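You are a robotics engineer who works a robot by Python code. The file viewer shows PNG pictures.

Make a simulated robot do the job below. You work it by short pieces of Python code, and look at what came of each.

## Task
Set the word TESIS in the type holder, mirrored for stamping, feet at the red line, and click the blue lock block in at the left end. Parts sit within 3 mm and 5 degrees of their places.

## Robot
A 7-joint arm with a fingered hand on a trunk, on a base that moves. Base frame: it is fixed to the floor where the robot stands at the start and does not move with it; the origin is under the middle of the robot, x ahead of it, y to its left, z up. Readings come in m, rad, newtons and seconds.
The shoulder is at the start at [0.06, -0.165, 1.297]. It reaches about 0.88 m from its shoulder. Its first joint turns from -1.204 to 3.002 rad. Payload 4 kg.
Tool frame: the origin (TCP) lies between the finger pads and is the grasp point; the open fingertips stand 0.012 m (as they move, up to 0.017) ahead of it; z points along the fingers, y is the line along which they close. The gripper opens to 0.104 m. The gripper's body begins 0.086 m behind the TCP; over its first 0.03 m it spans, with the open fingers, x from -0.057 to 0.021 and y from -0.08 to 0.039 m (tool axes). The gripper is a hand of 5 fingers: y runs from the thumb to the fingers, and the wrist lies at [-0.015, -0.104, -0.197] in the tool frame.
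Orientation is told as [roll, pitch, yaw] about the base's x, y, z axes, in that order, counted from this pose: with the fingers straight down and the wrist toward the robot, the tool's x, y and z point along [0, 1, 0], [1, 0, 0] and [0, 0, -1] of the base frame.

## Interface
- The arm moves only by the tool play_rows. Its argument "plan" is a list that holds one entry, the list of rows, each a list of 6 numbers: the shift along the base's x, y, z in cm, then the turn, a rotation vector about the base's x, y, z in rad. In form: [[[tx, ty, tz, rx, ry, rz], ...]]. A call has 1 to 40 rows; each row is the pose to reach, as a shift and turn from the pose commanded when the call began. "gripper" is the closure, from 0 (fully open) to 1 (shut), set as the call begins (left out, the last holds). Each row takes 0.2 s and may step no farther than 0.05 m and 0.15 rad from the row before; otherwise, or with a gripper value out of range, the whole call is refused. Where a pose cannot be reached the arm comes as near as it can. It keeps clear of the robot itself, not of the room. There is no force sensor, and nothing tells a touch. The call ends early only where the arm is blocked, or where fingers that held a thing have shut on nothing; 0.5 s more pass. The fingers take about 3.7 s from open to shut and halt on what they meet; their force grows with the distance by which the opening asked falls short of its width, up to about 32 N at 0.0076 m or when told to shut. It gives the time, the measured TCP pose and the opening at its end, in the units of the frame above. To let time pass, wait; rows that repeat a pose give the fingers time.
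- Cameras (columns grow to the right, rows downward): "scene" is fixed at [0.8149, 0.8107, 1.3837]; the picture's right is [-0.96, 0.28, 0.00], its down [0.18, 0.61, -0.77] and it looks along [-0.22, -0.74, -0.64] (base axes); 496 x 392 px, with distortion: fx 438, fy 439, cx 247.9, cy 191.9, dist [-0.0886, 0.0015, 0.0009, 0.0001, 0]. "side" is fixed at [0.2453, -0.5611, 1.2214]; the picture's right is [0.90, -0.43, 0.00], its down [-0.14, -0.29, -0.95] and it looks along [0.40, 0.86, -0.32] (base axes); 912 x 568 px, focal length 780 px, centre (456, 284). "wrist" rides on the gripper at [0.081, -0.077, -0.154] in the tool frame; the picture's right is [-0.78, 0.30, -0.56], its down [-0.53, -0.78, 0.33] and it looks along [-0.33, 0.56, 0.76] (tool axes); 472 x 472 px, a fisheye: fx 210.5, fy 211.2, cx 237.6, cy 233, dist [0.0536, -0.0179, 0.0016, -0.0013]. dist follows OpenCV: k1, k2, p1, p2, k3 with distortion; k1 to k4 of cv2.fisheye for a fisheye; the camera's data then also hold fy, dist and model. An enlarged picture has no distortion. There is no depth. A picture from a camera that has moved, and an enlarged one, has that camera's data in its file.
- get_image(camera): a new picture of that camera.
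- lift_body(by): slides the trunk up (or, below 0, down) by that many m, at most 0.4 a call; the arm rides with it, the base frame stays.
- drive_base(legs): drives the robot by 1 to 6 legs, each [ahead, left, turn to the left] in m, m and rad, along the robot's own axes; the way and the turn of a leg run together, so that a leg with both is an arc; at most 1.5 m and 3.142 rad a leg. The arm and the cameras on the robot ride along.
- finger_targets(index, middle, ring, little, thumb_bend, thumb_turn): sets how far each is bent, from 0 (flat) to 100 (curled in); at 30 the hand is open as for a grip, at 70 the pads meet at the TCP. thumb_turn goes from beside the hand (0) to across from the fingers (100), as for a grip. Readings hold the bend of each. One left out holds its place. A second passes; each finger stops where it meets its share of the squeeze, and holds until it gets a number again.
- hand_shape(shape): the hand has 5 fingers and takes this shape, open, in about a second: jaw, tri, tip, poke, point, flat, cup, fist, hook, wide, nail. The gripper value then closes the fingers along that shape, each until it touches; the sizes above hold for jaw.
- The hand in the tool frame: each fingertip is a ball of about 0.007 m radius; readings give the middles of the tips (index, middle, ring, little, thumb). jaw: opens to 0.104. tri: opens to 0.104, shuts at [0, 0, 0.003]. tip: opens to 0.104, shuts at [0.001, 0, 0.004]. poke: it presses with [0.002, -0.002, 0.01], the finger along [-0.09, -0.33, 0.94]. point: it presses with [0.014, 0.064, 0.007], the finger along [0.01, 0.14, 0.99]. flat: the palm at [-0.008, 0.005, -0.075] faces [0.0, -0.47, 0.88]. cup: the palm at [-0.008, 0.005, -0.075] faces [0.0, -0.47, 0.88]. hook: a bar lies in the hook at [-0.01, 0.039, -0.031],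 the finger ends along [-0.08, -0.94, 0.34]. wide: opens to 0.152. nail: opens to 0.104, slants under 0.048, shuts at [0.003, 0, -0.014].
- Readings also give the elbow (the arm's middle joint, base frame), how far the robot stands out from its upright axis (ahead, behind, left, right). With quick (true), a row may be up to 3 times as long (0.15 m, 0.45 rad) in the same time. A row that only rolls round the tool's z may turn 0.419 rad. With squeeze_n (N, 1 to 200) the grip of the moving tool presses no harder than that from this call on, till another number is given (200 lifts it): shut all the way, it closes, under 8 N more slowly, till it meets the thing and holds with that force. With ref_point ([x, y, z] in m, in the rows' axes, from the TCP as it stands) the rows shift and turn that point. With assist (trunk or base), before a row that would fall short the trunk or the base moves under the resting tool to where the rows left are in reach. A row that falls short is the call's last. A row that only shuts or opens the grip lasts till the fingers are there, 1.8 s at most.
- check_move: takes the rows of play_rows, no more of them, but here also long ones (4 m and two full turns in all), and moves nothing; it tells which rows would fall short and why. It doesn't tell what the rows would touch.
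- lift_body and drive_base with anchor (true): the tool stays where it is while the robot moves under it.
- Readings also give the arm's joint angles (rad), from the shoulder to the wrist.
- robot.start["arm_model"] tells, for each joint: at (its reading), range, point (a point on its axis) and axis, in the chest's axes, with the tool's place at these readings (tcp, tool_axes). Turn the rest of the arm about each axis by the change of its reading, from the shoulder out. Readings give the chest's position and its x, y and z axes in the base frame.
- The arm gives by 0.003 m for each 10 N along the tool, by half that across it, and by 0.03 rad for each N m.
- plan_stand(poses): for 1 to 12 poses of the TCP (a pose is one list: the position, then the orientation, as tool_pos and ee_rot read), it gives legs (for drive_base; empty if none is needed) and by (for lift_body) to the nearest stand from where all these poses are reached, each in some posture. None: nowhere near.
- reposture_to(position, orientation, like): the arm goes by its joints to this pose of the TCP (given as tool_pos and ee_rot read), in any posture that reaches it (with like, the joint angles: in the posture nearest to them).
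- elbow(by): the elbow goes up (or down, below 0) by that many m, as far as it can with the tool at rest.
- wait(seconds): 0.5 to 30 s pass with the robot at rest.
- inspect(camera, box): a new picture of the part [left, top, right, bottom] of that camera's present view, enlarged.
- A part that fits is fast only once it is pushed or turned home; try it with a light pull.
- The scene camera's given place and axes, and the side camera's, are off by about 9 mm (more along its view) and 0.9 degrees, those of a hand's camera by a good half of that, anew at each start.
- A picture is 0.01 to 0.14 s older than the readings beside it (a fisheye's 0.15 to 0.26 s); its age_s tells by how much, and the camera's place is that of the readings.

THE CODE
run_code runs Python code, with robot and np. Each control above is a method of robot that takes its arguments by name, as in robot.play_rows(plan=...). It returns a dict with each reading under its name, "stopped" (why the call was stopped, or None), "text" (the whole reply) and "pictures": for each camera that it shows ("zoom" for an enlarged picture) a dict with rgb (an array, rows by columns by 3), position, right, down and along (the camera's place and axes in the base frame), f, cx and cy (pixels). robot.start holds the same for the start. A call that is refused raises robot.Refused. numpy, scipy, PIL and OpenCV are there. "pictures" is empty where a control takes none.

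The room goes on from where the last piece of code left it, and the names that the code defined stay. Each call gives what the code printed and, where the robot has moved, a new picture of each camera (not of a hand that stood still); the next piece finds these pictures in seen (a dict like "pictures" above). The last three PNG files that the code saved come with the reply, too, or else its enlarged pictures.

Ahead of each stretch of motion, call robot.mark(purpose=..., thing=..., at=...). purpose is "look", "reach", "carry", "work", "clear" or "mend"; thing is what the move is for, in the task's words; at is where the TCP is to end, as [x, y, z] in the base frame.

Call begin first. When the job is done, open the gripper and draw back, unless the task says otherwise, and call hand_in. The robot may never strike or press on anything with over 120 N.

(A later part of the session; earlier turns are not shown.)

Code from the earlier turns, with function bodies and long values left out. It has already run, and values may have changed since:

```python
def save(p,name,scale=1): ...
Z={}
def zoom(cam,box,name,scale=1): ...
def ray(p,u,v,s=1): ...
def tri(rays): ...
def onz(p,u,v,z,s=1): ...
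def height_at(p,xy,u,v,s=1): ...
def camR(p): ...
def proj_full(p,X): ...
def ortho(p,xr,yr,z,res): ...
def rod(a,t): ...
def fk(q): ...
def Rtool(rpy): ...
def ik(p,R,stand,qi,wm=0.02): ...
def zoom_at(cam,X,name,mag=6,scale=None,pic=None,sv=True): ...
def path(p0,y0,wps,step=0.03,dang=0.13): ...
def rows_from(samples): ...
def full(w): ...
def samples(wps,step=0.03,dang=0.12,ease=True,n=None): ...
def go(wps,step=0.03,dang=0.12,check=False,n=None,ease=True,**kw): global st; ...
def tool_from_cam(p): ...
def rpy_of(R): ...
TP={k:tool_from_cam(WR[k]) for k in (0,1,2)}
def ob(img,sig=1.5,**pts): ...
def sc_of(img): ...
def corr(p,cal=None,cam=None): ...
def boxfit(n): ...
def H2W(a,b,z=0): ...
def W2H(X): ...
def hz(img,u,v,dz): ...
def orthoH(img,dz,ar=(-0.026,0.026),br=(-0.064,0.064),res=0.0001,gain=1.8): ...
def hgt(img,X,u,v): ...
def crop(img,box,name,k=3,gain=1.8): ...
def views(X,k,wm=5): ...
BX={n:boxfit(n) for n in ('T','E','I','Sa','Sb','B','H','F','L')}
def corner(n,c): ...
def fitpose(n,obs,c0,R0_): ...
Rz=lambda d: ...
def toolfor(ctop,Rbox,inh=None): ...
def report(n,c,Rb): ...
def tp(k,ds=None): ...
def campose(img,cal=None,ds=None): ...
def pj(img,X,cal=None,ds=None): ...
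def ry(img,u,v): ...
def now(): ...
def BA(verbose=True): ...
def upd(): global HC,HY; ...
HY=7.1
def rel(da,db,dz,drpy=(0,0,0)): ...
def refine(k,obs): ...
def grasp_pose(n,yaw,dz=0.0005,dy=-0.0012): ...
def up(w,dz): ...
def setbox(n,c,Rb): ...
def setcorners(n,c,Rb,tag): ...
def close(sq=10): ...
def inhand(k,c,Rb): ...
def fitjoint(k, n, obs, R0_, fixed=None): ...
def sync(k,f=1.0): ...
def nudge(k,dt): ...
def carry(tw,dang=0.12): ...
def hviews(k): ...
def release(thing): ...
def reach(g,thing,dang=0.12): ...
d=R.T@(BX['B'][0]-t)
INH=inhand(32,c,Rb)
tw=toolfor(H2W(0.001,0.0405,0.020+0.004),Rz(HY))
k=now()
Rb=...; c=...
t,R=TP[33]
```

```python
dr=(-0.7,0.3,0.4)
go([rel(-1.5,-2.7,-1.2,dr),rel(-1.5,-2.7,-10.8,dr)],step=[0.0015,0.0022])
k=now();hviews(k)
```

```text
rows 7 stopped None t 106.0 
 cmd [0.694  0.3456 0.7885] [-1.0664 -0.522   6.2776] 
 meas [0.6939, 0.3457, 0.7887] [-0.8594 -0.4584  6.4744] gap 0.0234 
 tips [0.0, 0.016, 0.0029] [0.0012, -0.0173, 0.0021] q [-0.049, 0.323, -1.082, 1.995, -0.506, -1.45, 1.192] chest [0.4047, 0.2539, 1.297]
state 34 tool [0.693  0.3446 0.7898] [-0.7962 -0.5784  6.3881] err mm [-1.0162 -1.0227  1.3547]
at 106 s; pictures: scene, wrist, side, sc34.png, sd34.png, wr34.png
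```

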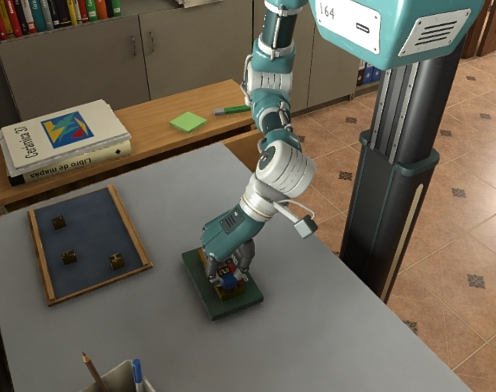

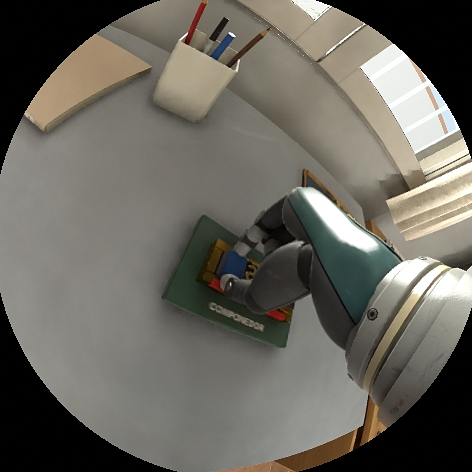

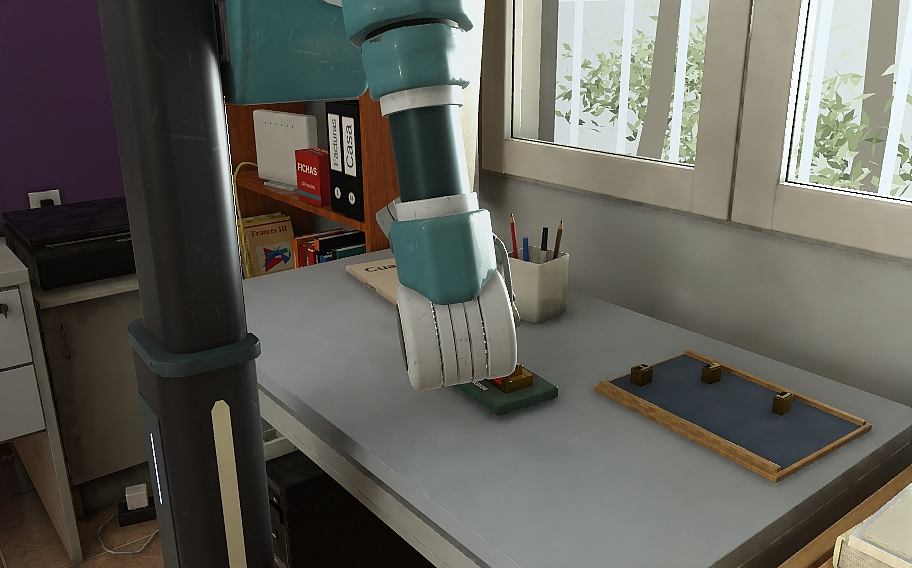

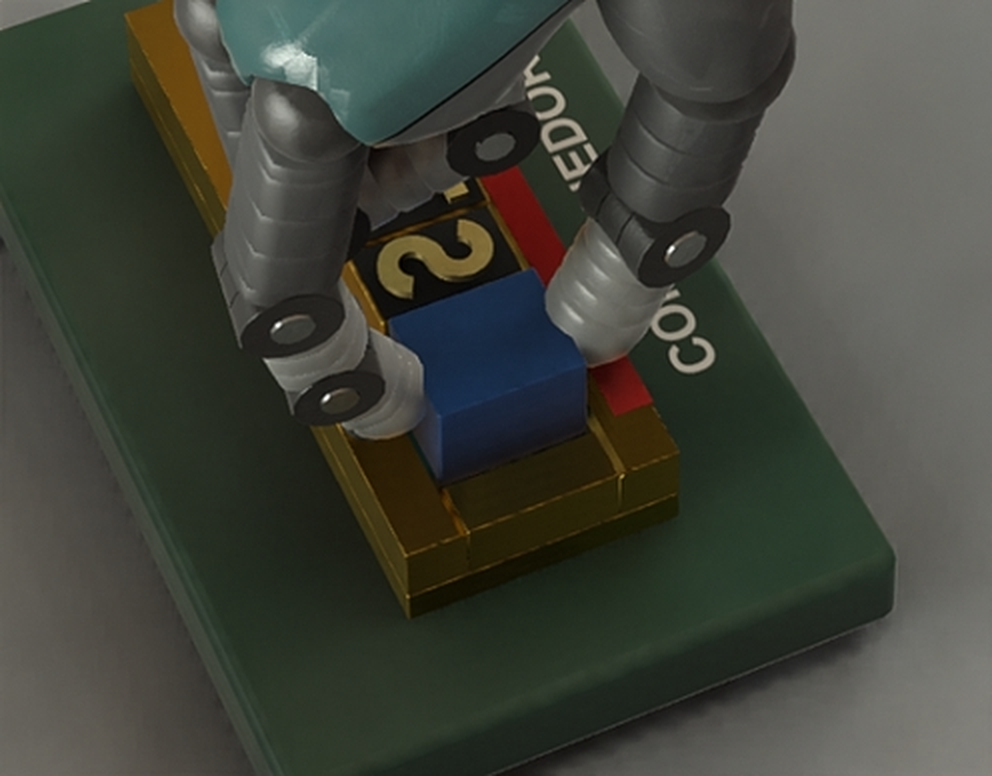

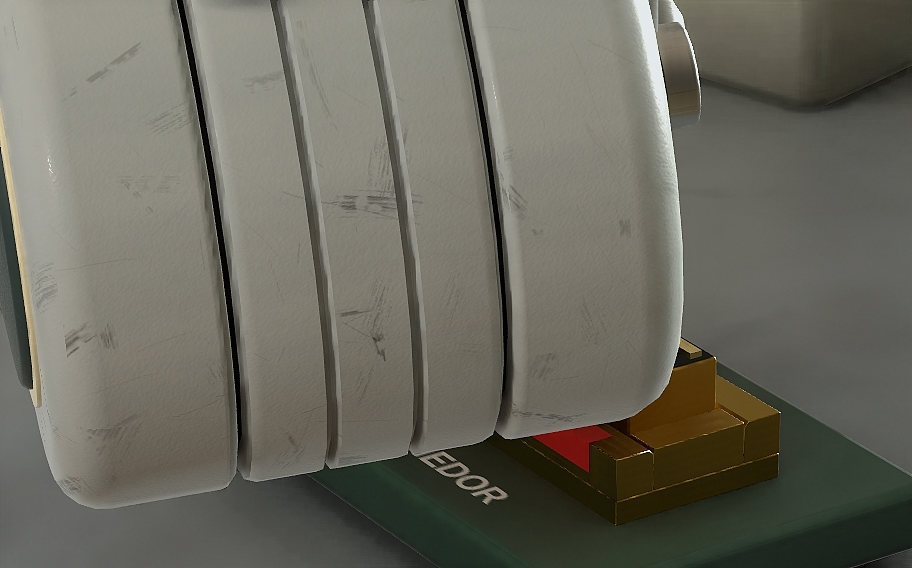

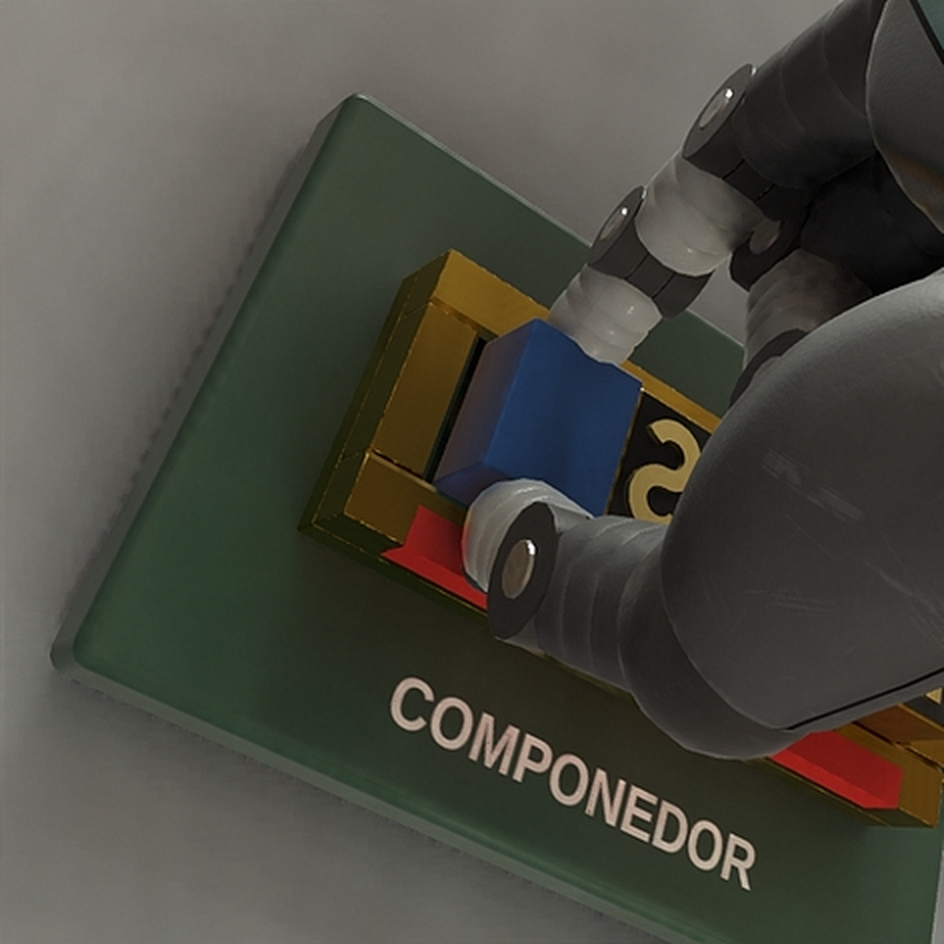

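```python
c,Rb=fitjoint(34,'B',{'wr34':dict(t4=(538,318),t1=(642,382),t3=(483,463)),'sc34':dict(t2=(535,268),t3=(584,361),t4=(437,413),t1=(389,320))},Rz(HY),{'wr34':dict(hD=(452,249),hC=(342,510),r3=(420,505),r4=(405,546),hCb=(297,529),hB=(936,827),r2=(899,808))})
report('B',c,Rb)
assert W2H(c)[2]<0.0155
robot.mark(purpose='clear',thing='blue lock block',at=[float(x) for x in rel(0,0,20)[:3]])
go([rel(0,0,0)],n=1,gripper=0.68)
pp=H2W(0,0.0385,0.034)
go([rel(0,0,12),[pp[0],pp[1],pp[2],HY]],step=0.008)
k=now();hviews(k)
```

```text
B top centre [0.6933 0.3473 0.7895] rpy [ 0.3874 -0.4071  6.5969] res 1.58 tool vs cmd [-0.9355  0.11    1.1018]
top [-0.2393 37.9943 13.9451] bottom [-0.0996 38.1249 -5.554 ] rpy in holder [ 0.3874 -0.4071 -0.5031]
rows 1 stopped None t 107.5 
 cmd [0.694  0.3456 0.7885] [-1.0664 -0.522   6.2776] 
 meas [0.6935, 0.3455, 0.7887] [-0.8594 -0.3438  6.4744] gap 0.0343 
 tips [0.0004, 0.0229, 0.0044] [-0.0005, -0.0243, 0.0018] q [-0.049, 0.323, -1.082, 1.995, -0.506, -1.45, 1.192] chest [0.4044, 0.2538, 1.297]
rows 3 stopped None t 108.6 
 cmd [0.6934 0.3478 0.8096] [-0.  -0.   7.1] 
 meas [0.694, 0.3473, 0.8103] [0.     0.2292 7.2193] gap 0.0319 
 tips [-0.0001, 0.0228, 0.0041] [-0.0007, -0.0249, 0.0031] q [-0.028, 0.326, -1.08, 2.059, -0.463, -1.499, 1.155] chest [0.4046, 0.2538, 1.2966]
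state 35 tool [0.6952 0.3475 0.8109] [-0.0533  0.1708  7.123 ] err mm [ 1.8043 -0.2979  1.359 ]
at 109 s; pictures: scene, wrist, side, sc35.png, sd35.png, wr35.png
```

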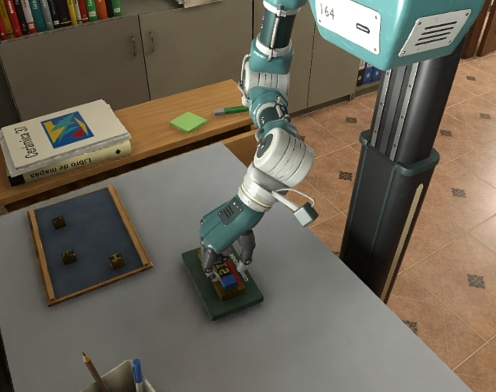

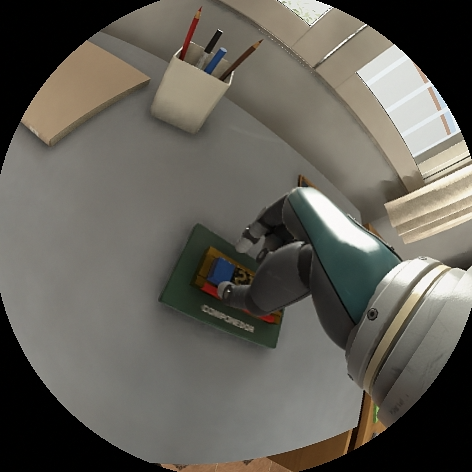

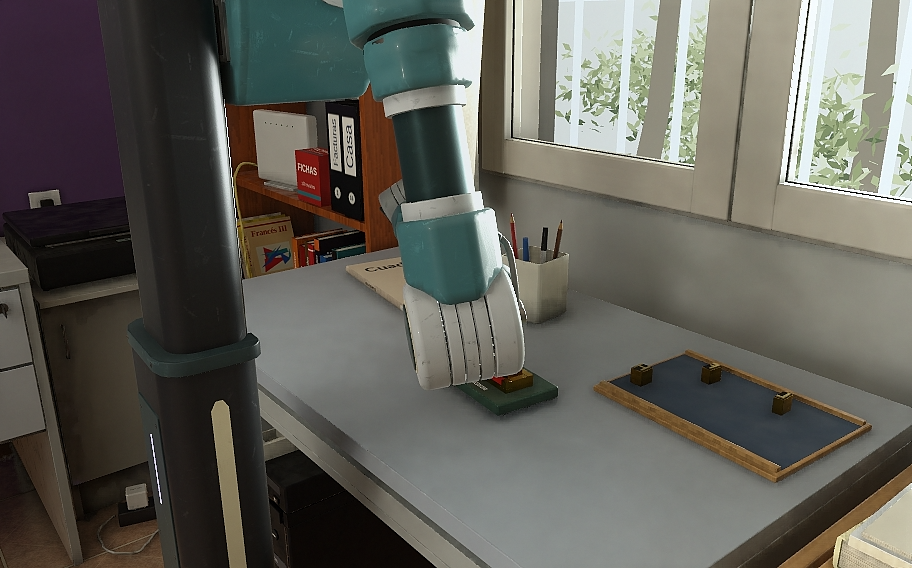

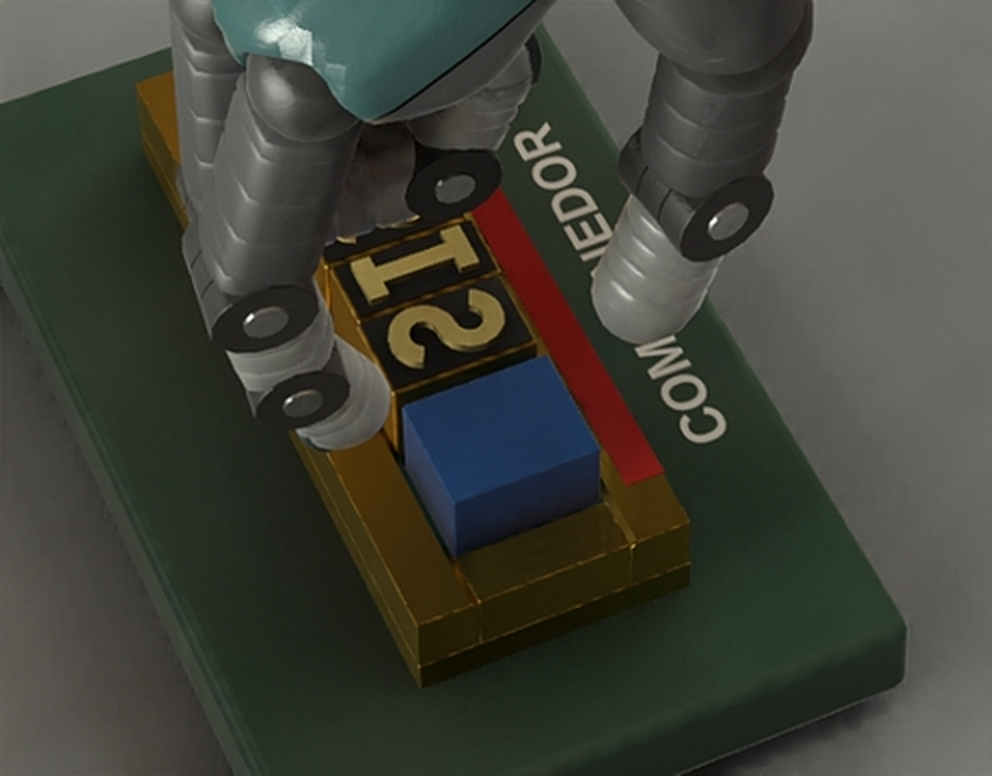

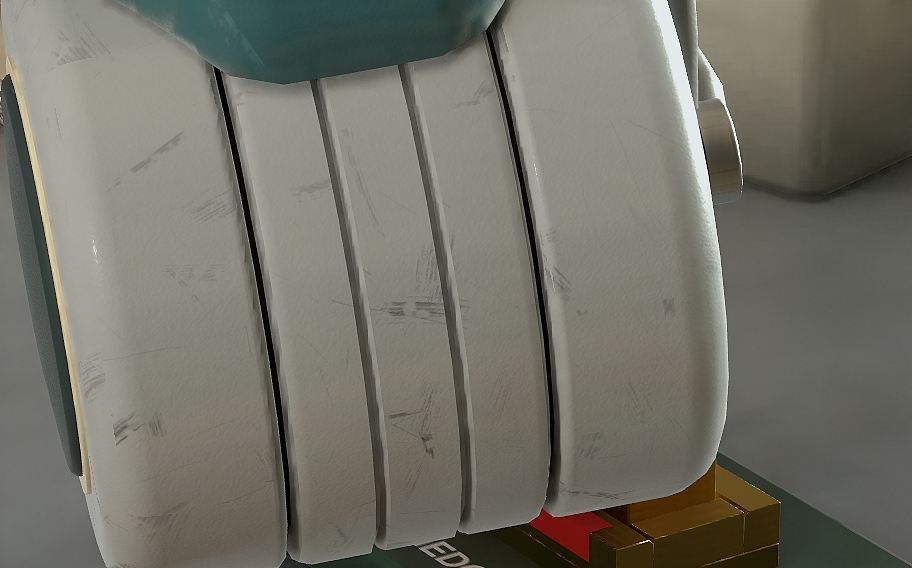

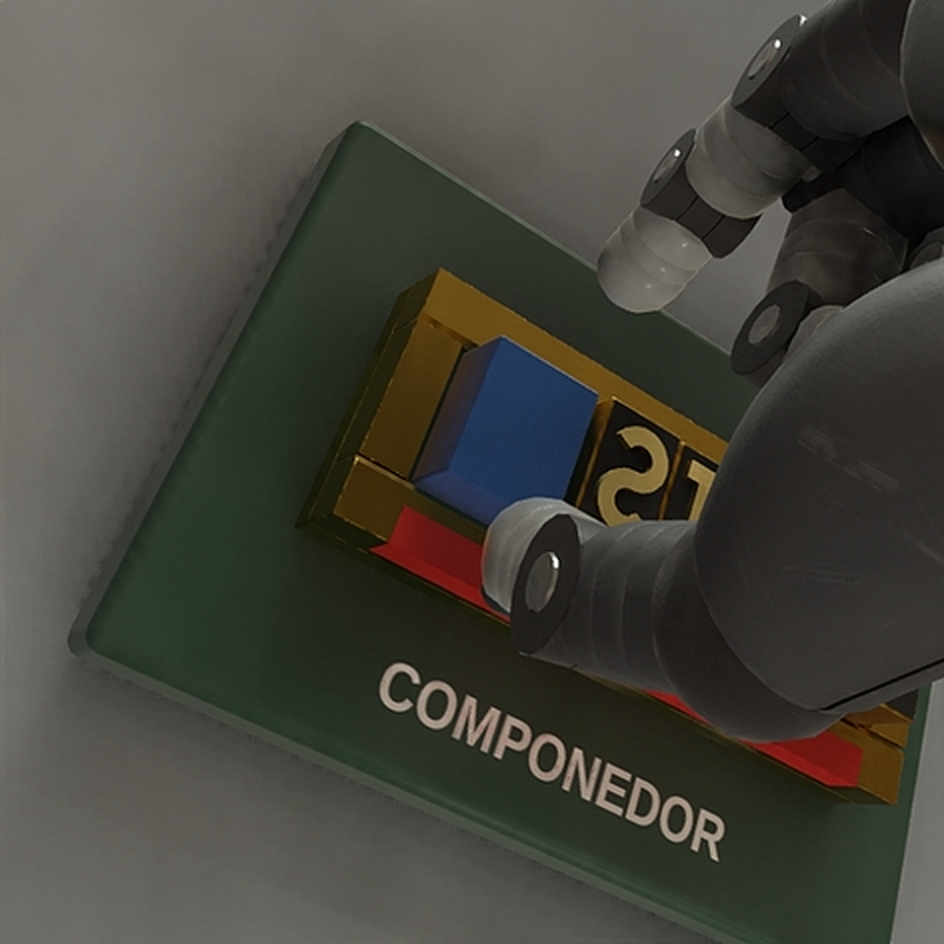

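```python
c,Rb=fitjoint(35,'B',{'wr35':dict(t4=(503,335),t1=(599,393),t3=(449,470)),'sc35':dict(t2=(548,356),t3=(598,449),t4=(453,502),t1=(404,407))},Rz(HY),{'wr35':dict(hD=(440,267),hC=(333,511),r3=(406,504),r4=(391,542),hCb=(294,526),hB=(896,805),r2=(858,786))})
report('B',c,Rb)
print([hz('sc35',*uv,0.010) for uv in [(404,407),(548,356),(598,449),(453,502)]])
robot.mark(purpose='work',thing='blue lock block',at=[float(x) for x in H2W(0.002,0.0365,0.019)])
st=robot.hand_shape(shape='poke');print(st['text'])
k=now();hviews(k)
```

```text
B top centre [0.6932 0.3481 0.7865] rpy [ 0.9661 -0.3345  6.9242] res 1.16 tool vs cmd [0.506  0.1834 0.2983]
top [-0.179  38.8443 10.9261] bottom [-0.0642 39.1728 -8.5708] rpy in holder [ 0.9661 -0.3345 -0.1758]
[array([11.2185, 28.3651, 10.    ]), array([-12.3911,  28.6398,  10.    ]), array([-12.038,  47.951,  10.   ]), array([11.4417, 47.7691, 10.    ])]
t: 110.2
tool_pos: [0.6937, 0.3471, 0.81]
ee_rot: [0.0, 0.004, 0.126]
finger_gap: 0.0
shape: poke
bend: [66.0, 90.0, 92.0, 92.0, 100.0, 95.0]
fingertips: [[0.0006, 0.0074, 0.005], [-0.0093, -0.0038, -0.043], [-0.0248, -0.0064, -0.0495], [-0.0384, -0.0096, -0.0565], [0.0102, -0.0001, -0.0384]]
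joint angles: [-0.028, 0.326, -1.08, 2.059, -0.464, -1.499, 1.155]
elbow: [0.5129, 0.016, 0.9688]
trunk travel left (down, up): [-0.792, 0.118]
robot x, y, heading: [0.404, 0.2568, 0.19]
stands out: [0.348, 0.24, 0.24, 0.329]
chest position: [0.4044, 0.2538, 1.2966]
chest axes: [[0.9822, 0.188, -0.0006], [-0.188, 0.9822, 0.0014], [0.0009, -0.0013, 1.0]]
state 36 tool [0.6949 0.3473 0.8108] [-0.0754  0.1615  7.0964] err mm [ 1.5033 -0.4933  1.2027]
at 110 s; pictures: scene, wrist, side, sc36.png, sd36.png, wr36.png
```

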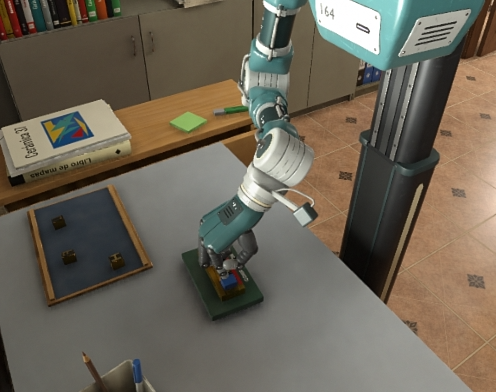

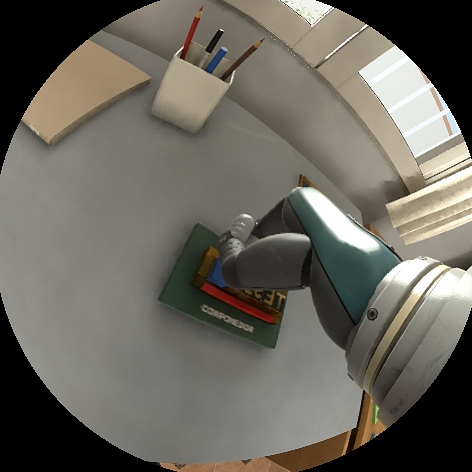

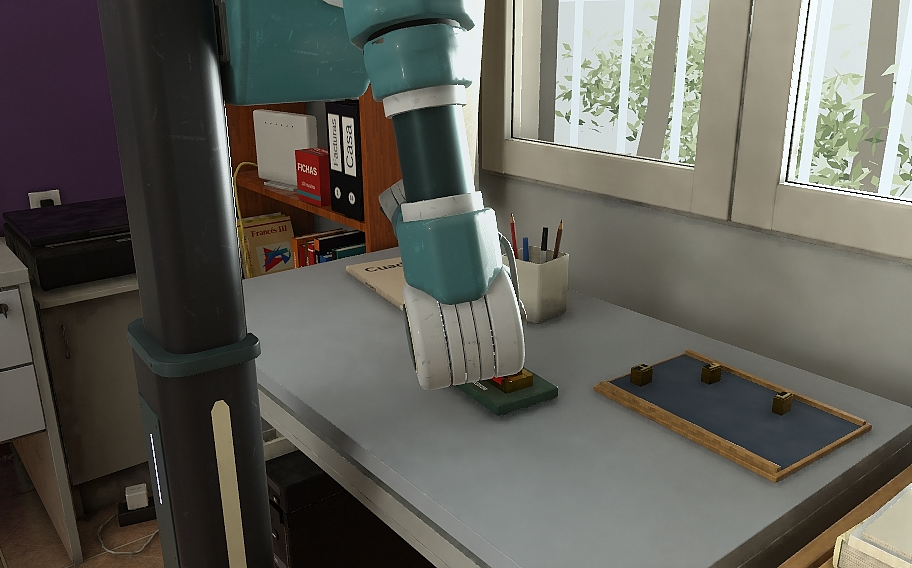

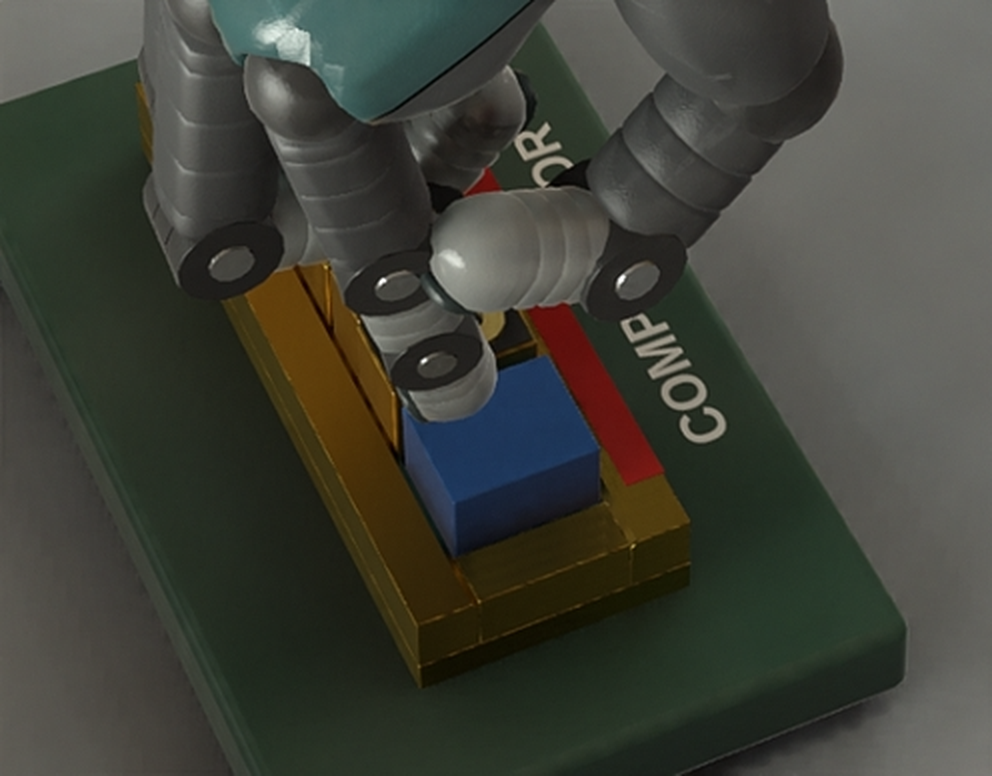

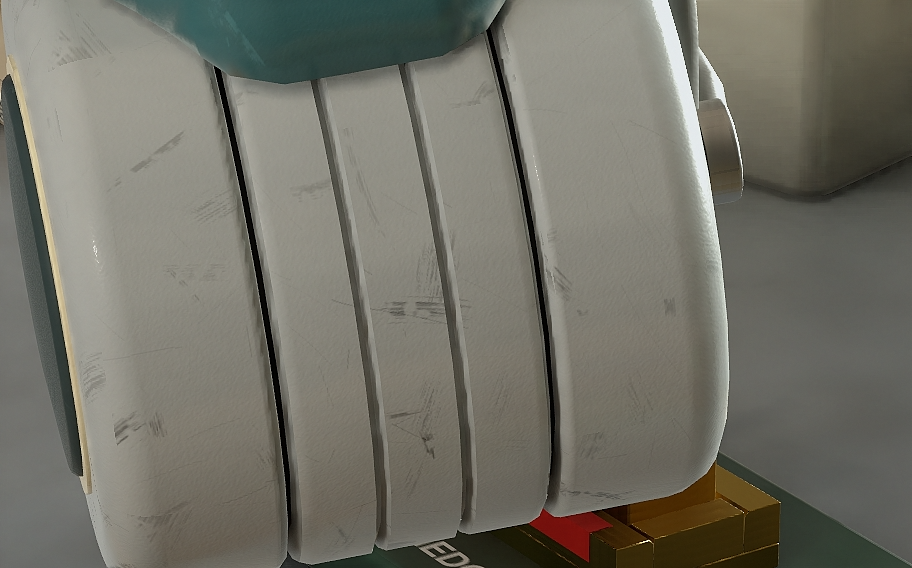

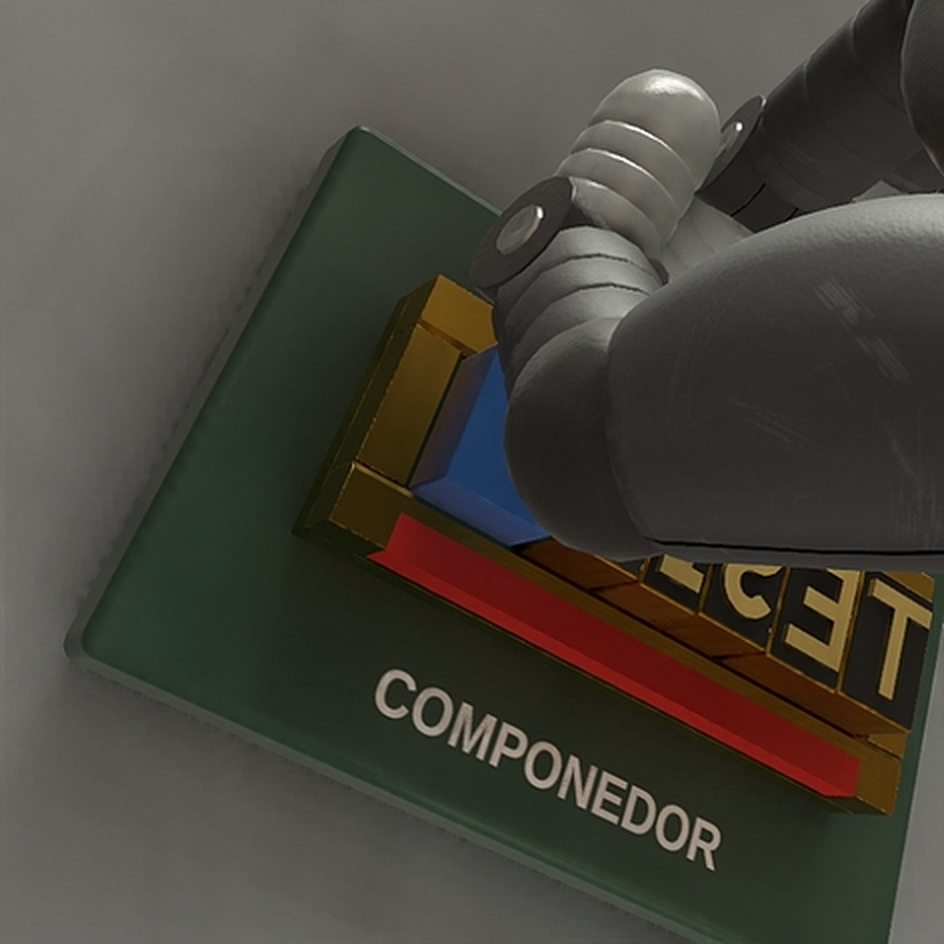

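```python
zoom_at('scene',TP[36][0]-[0,0,0.012],'chk',sv=False)
print('change since',np.abs(Z['chk']['rgb'].astype(float)-Z['sc36']['rgb']).mean(), pj('sc36',TP[35][0]+TP[35][1]@np.array([0.0006,0.0074,0.005])))
def hp(a,b,z): return list(H2W(a/1000,b/1000,z/1000))+[HY]
go([hp(-7,38.2,26.5),hp(-7,38.2,15.5)],step=[0.004,0.002])
print(st['bend'])
k=now();hviews(k)
```

```text
change since 0.7979731321361269 [[448.6554 369.4834]]
rows 9 stopped None t 112.5 
 cmd [0.6865 0.3467 0.7911] [0.  0.  7.1] 
 meas [0.6888, 0.3472, 0.7954] [ 0.1719 -0.1146  7.162 ] gap 0.0 
 tips [0.0026, -0.0023, 0.0022] [0.0061, -0.0029, -0.0402] q [-0.049, 0.332, -1.087, 2.023, -0.49, -1.454, 1.187] chest [0.4043, 0.2524, 1.2971]
[71.0, 93.0, 95.0, 96.0, 100.0, 100.0]
state 37 tool [0.6887 0.3465 0.7958] [ 0.1751 -0.2799  7.11  ] err mm [ 2.2217 -0.1964  4.7397]
at 113 s; pictures: scene, wrist, side, sc37.png, sd37.png, wr37.png
```

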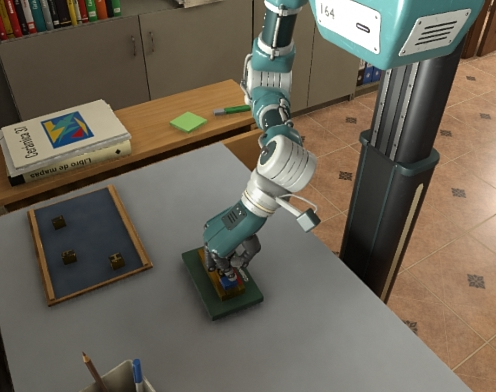

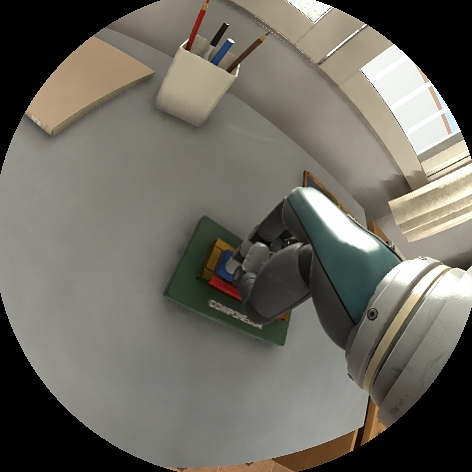

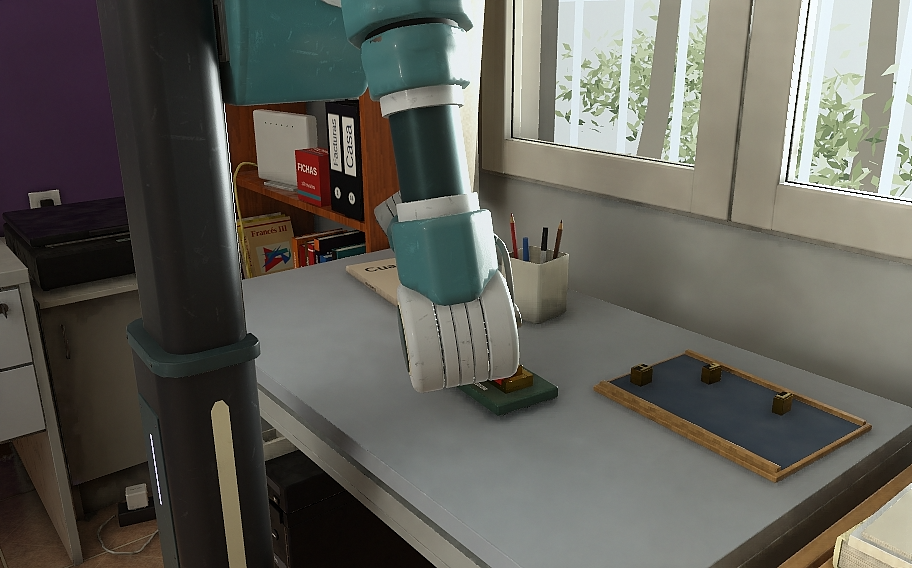

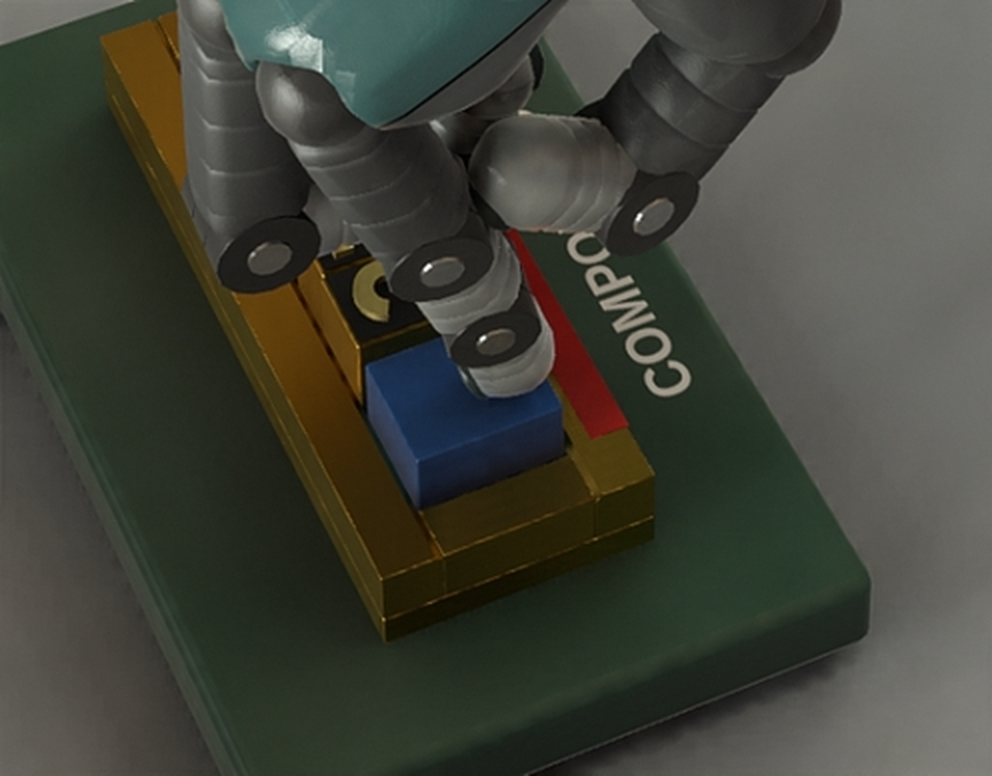

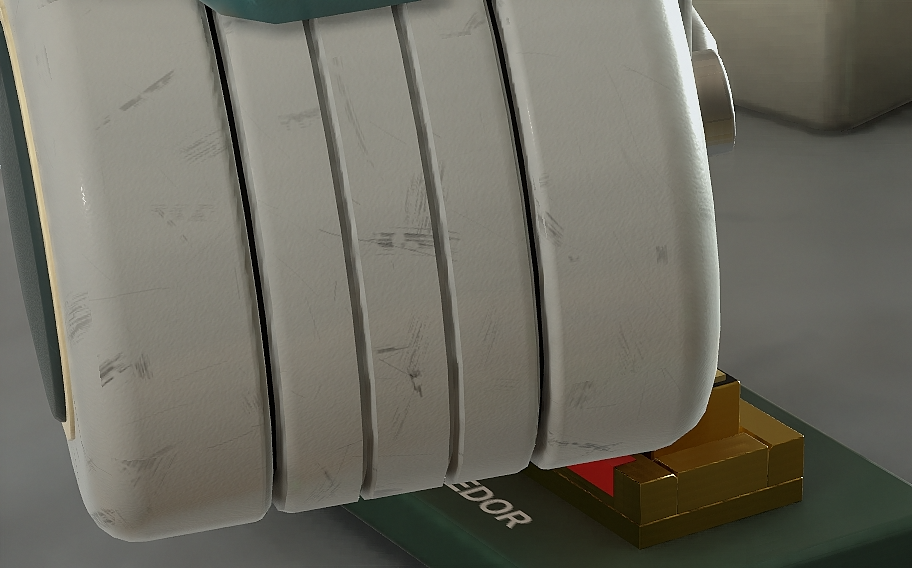

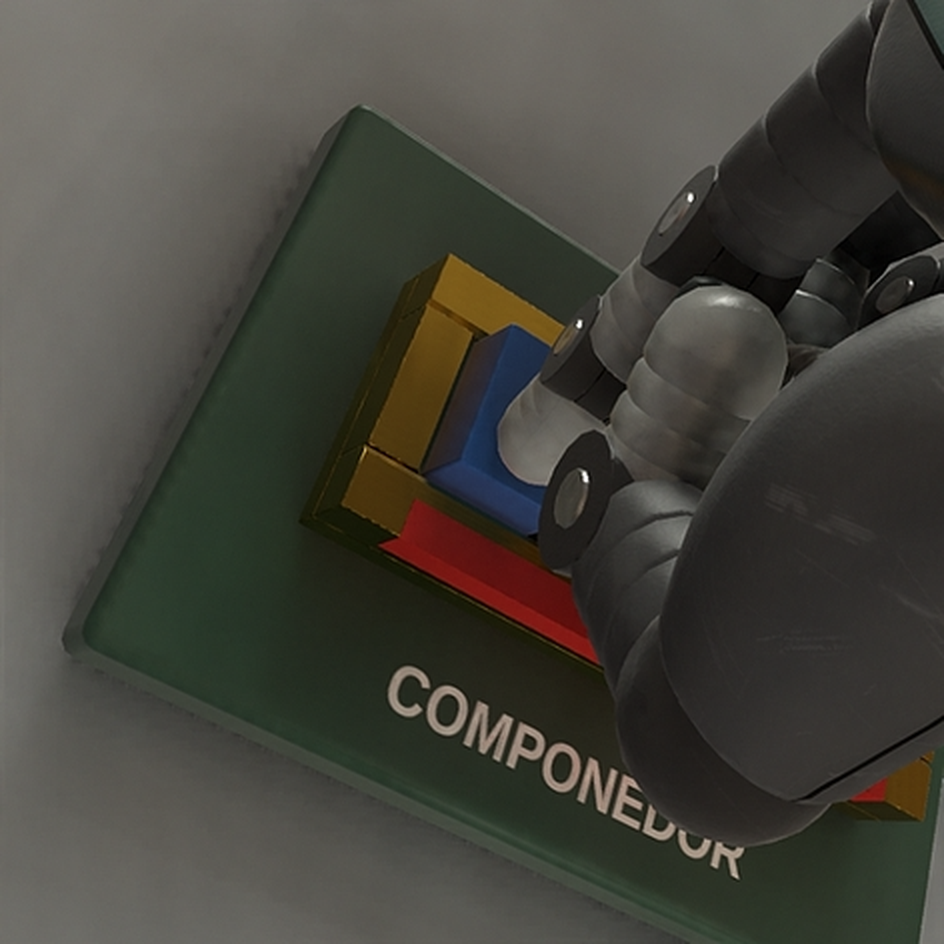

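```python
print([hz('sc37',*uv,0.010) for uv in [(367,364),(562,406),(417,458)]])
go([hp(-6,38.2,12.5)],n=2)
print(st['bend'])
robot.mark(purpose='clear',thing='blue lock block',at=[float(x) for x in hp(-0.5,38.8,36)[:3]])
go([hp(-5.5,38.2,23),hp(-0.5,38.8,36)],step=0.007)
k=now();hviews(k)
```

```text
[array([11.6988, 28.8924, 10.    ]), array([-11.6811,  48.5245,  10.    ]), array([11.7081, 48.1689, 10.    ])]
rows 2 stopped None t 113.4 
 cmd [0.6875 0.3468 0.7881] [0.  0.  7.1] 
 meas [0.6889, 0.3473, 0.7958] [ 0.2865 -0.2292  7.162 ] gap 0.0 
 tips [0.0029, -0.0007, 0.0029] [0.0061, -0.0029, -0.0402] q [-0.049, 0.332, -1.087, 2.023, -0.492, -1.452, 1.189] chest [0.4039, 0.2521, 1.2971]
[71.0, 93.0, 95.0, 96.0, 100.0, 100.0]
rows 4 stopped None t 114.7 
 cmd [0.6929 0.3481 0.8116] [0.  0.  7.1] 
 meas [0.6915, 0.3472, 0.8107] [0.0573 0.1719 7.2766] gap 0.0 
 tips [0.0026, 0.0001, 0.0025] [0.0061, -0.0029, -0.0402] q [-0.042, 0.323, -1.075, 2.065, -0.475, -1.499, 1.148] chest [0.4037, 0.2527, 1.2968]
state 38 tool [0.692  0.3488 0.8114] [0.0084 0.1036 7.1126] err mm [-0.9171  0.7372 -0.1391]
at 115 s; pictures: scene, wrist, side, sc38.png, sd38.png, wr38.png
```

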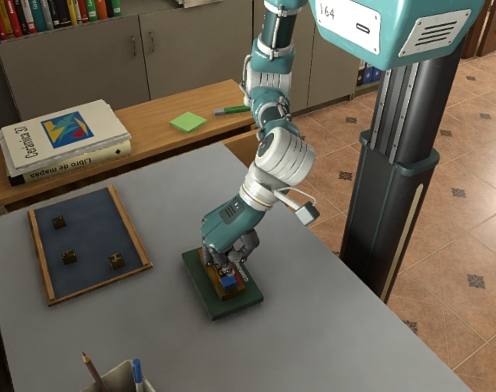

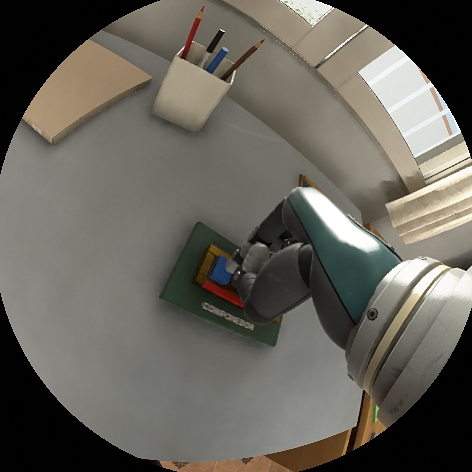

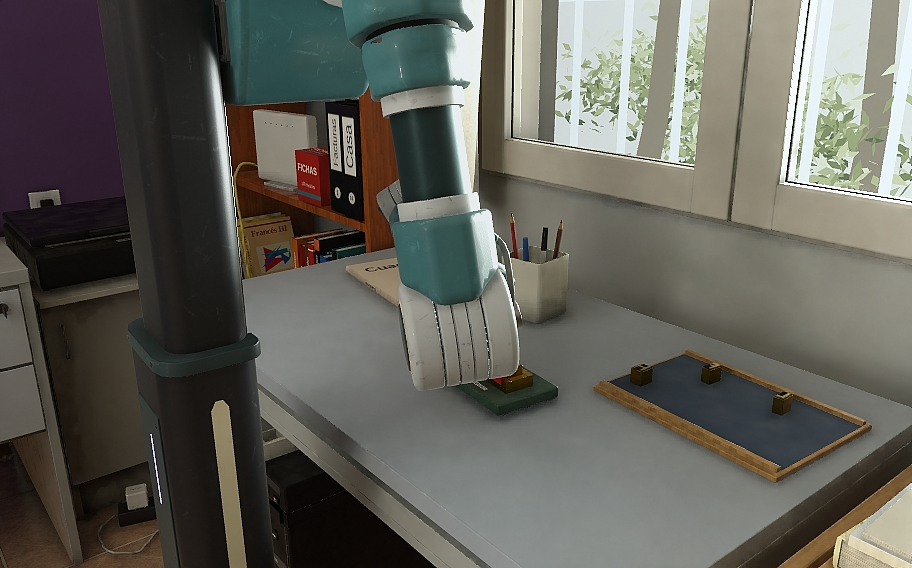

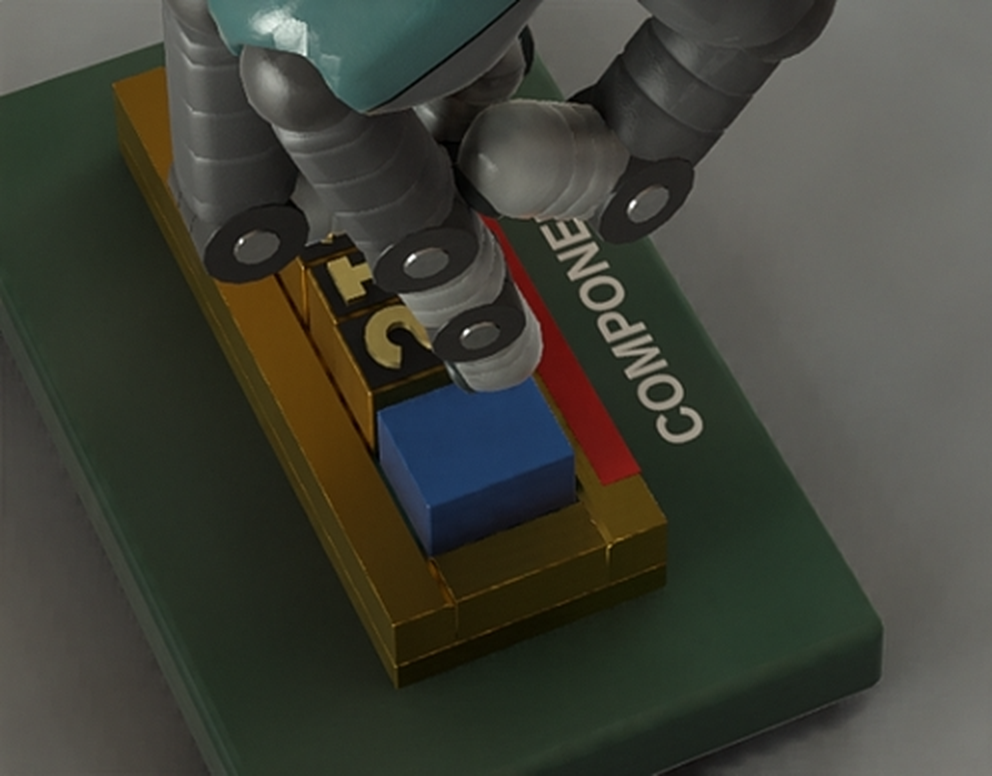

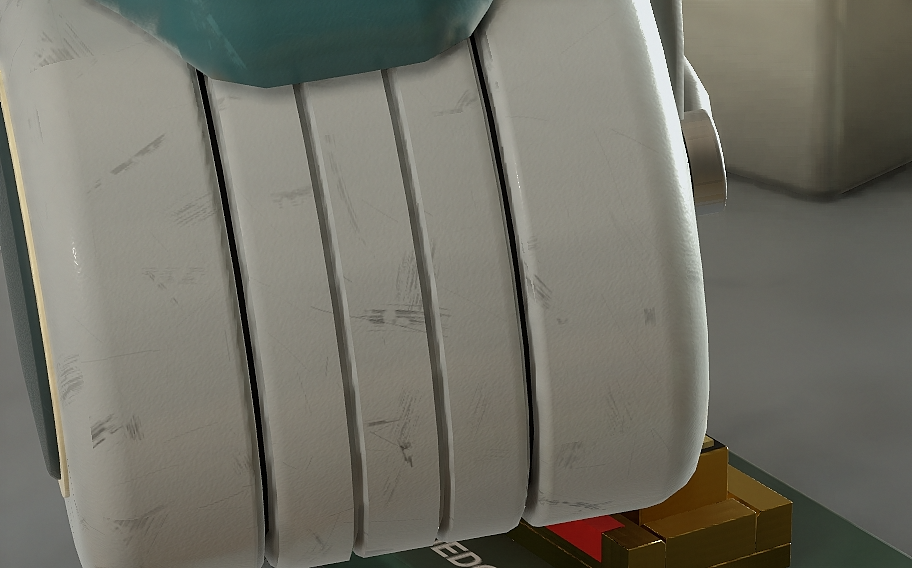

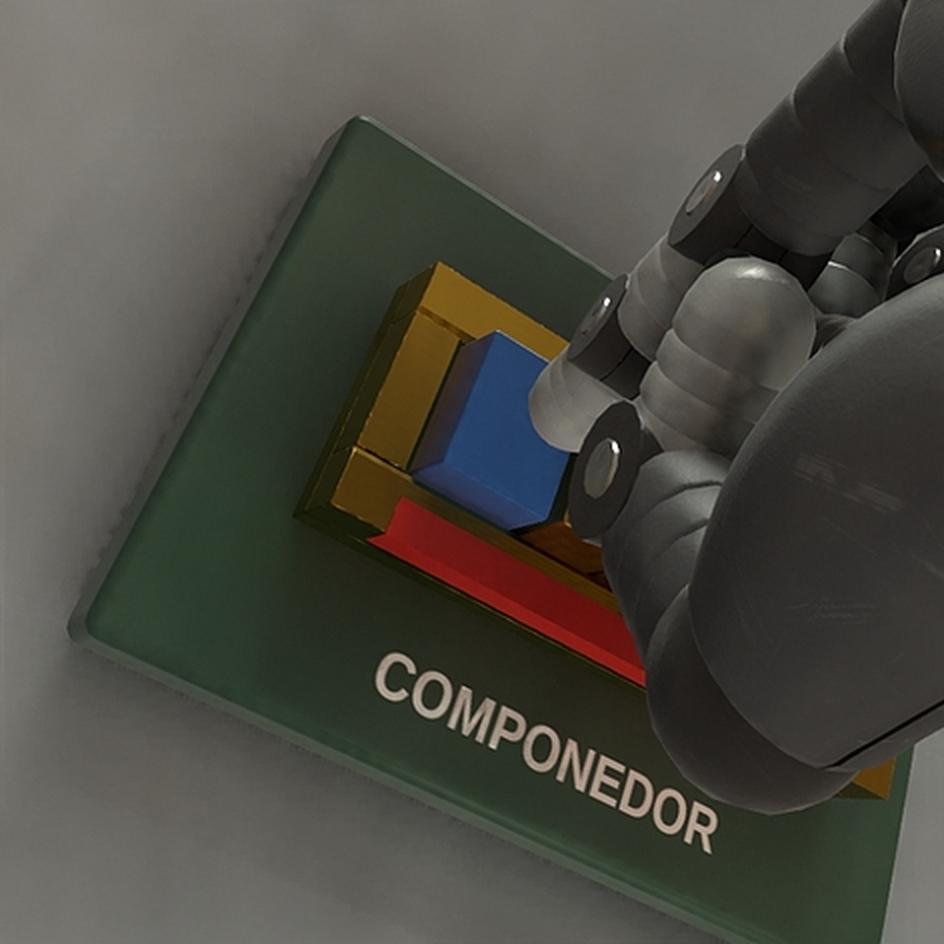

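```python
robot.mark(purpose='reach',thing='blue lock block',at=[float(x) for x in hp(0,38.8,12.7)[:3]])
st=robot.hand_shape(shape='tip')
go([hp(0.5,38.8,27),hp(0.5,38.8,12.4)],step=0.003,gripper=0.70)
k=now();hviews(k)
```

```text
rows 8 stopped None t 117.6 
 cmd [0.6939 0.3482 0.788 ] [0.  0.  7.1] 
 meas [0.6936, 0.3478, 0.7874] [0.0573 0.1719 7.2766] gap 0.0321 
 tips [0.0007, 0.022, 0.004] [0.0006, -0.0235, 0.0028] q [-0.037, 0.33, -1.084, 1.993, -0.475, -1.436, 1.19] chest [0.4037, 0.2526, 1.2972]
state 39 tool [0.6941 0.3469 0.7888] [-0.04    0.196   7.1014] err mm [ 0.2467 -1.2625  0.8066]
at 118 s; pictures: scene, wrist, side, sc39.png, sd39.png, wr39.png
```

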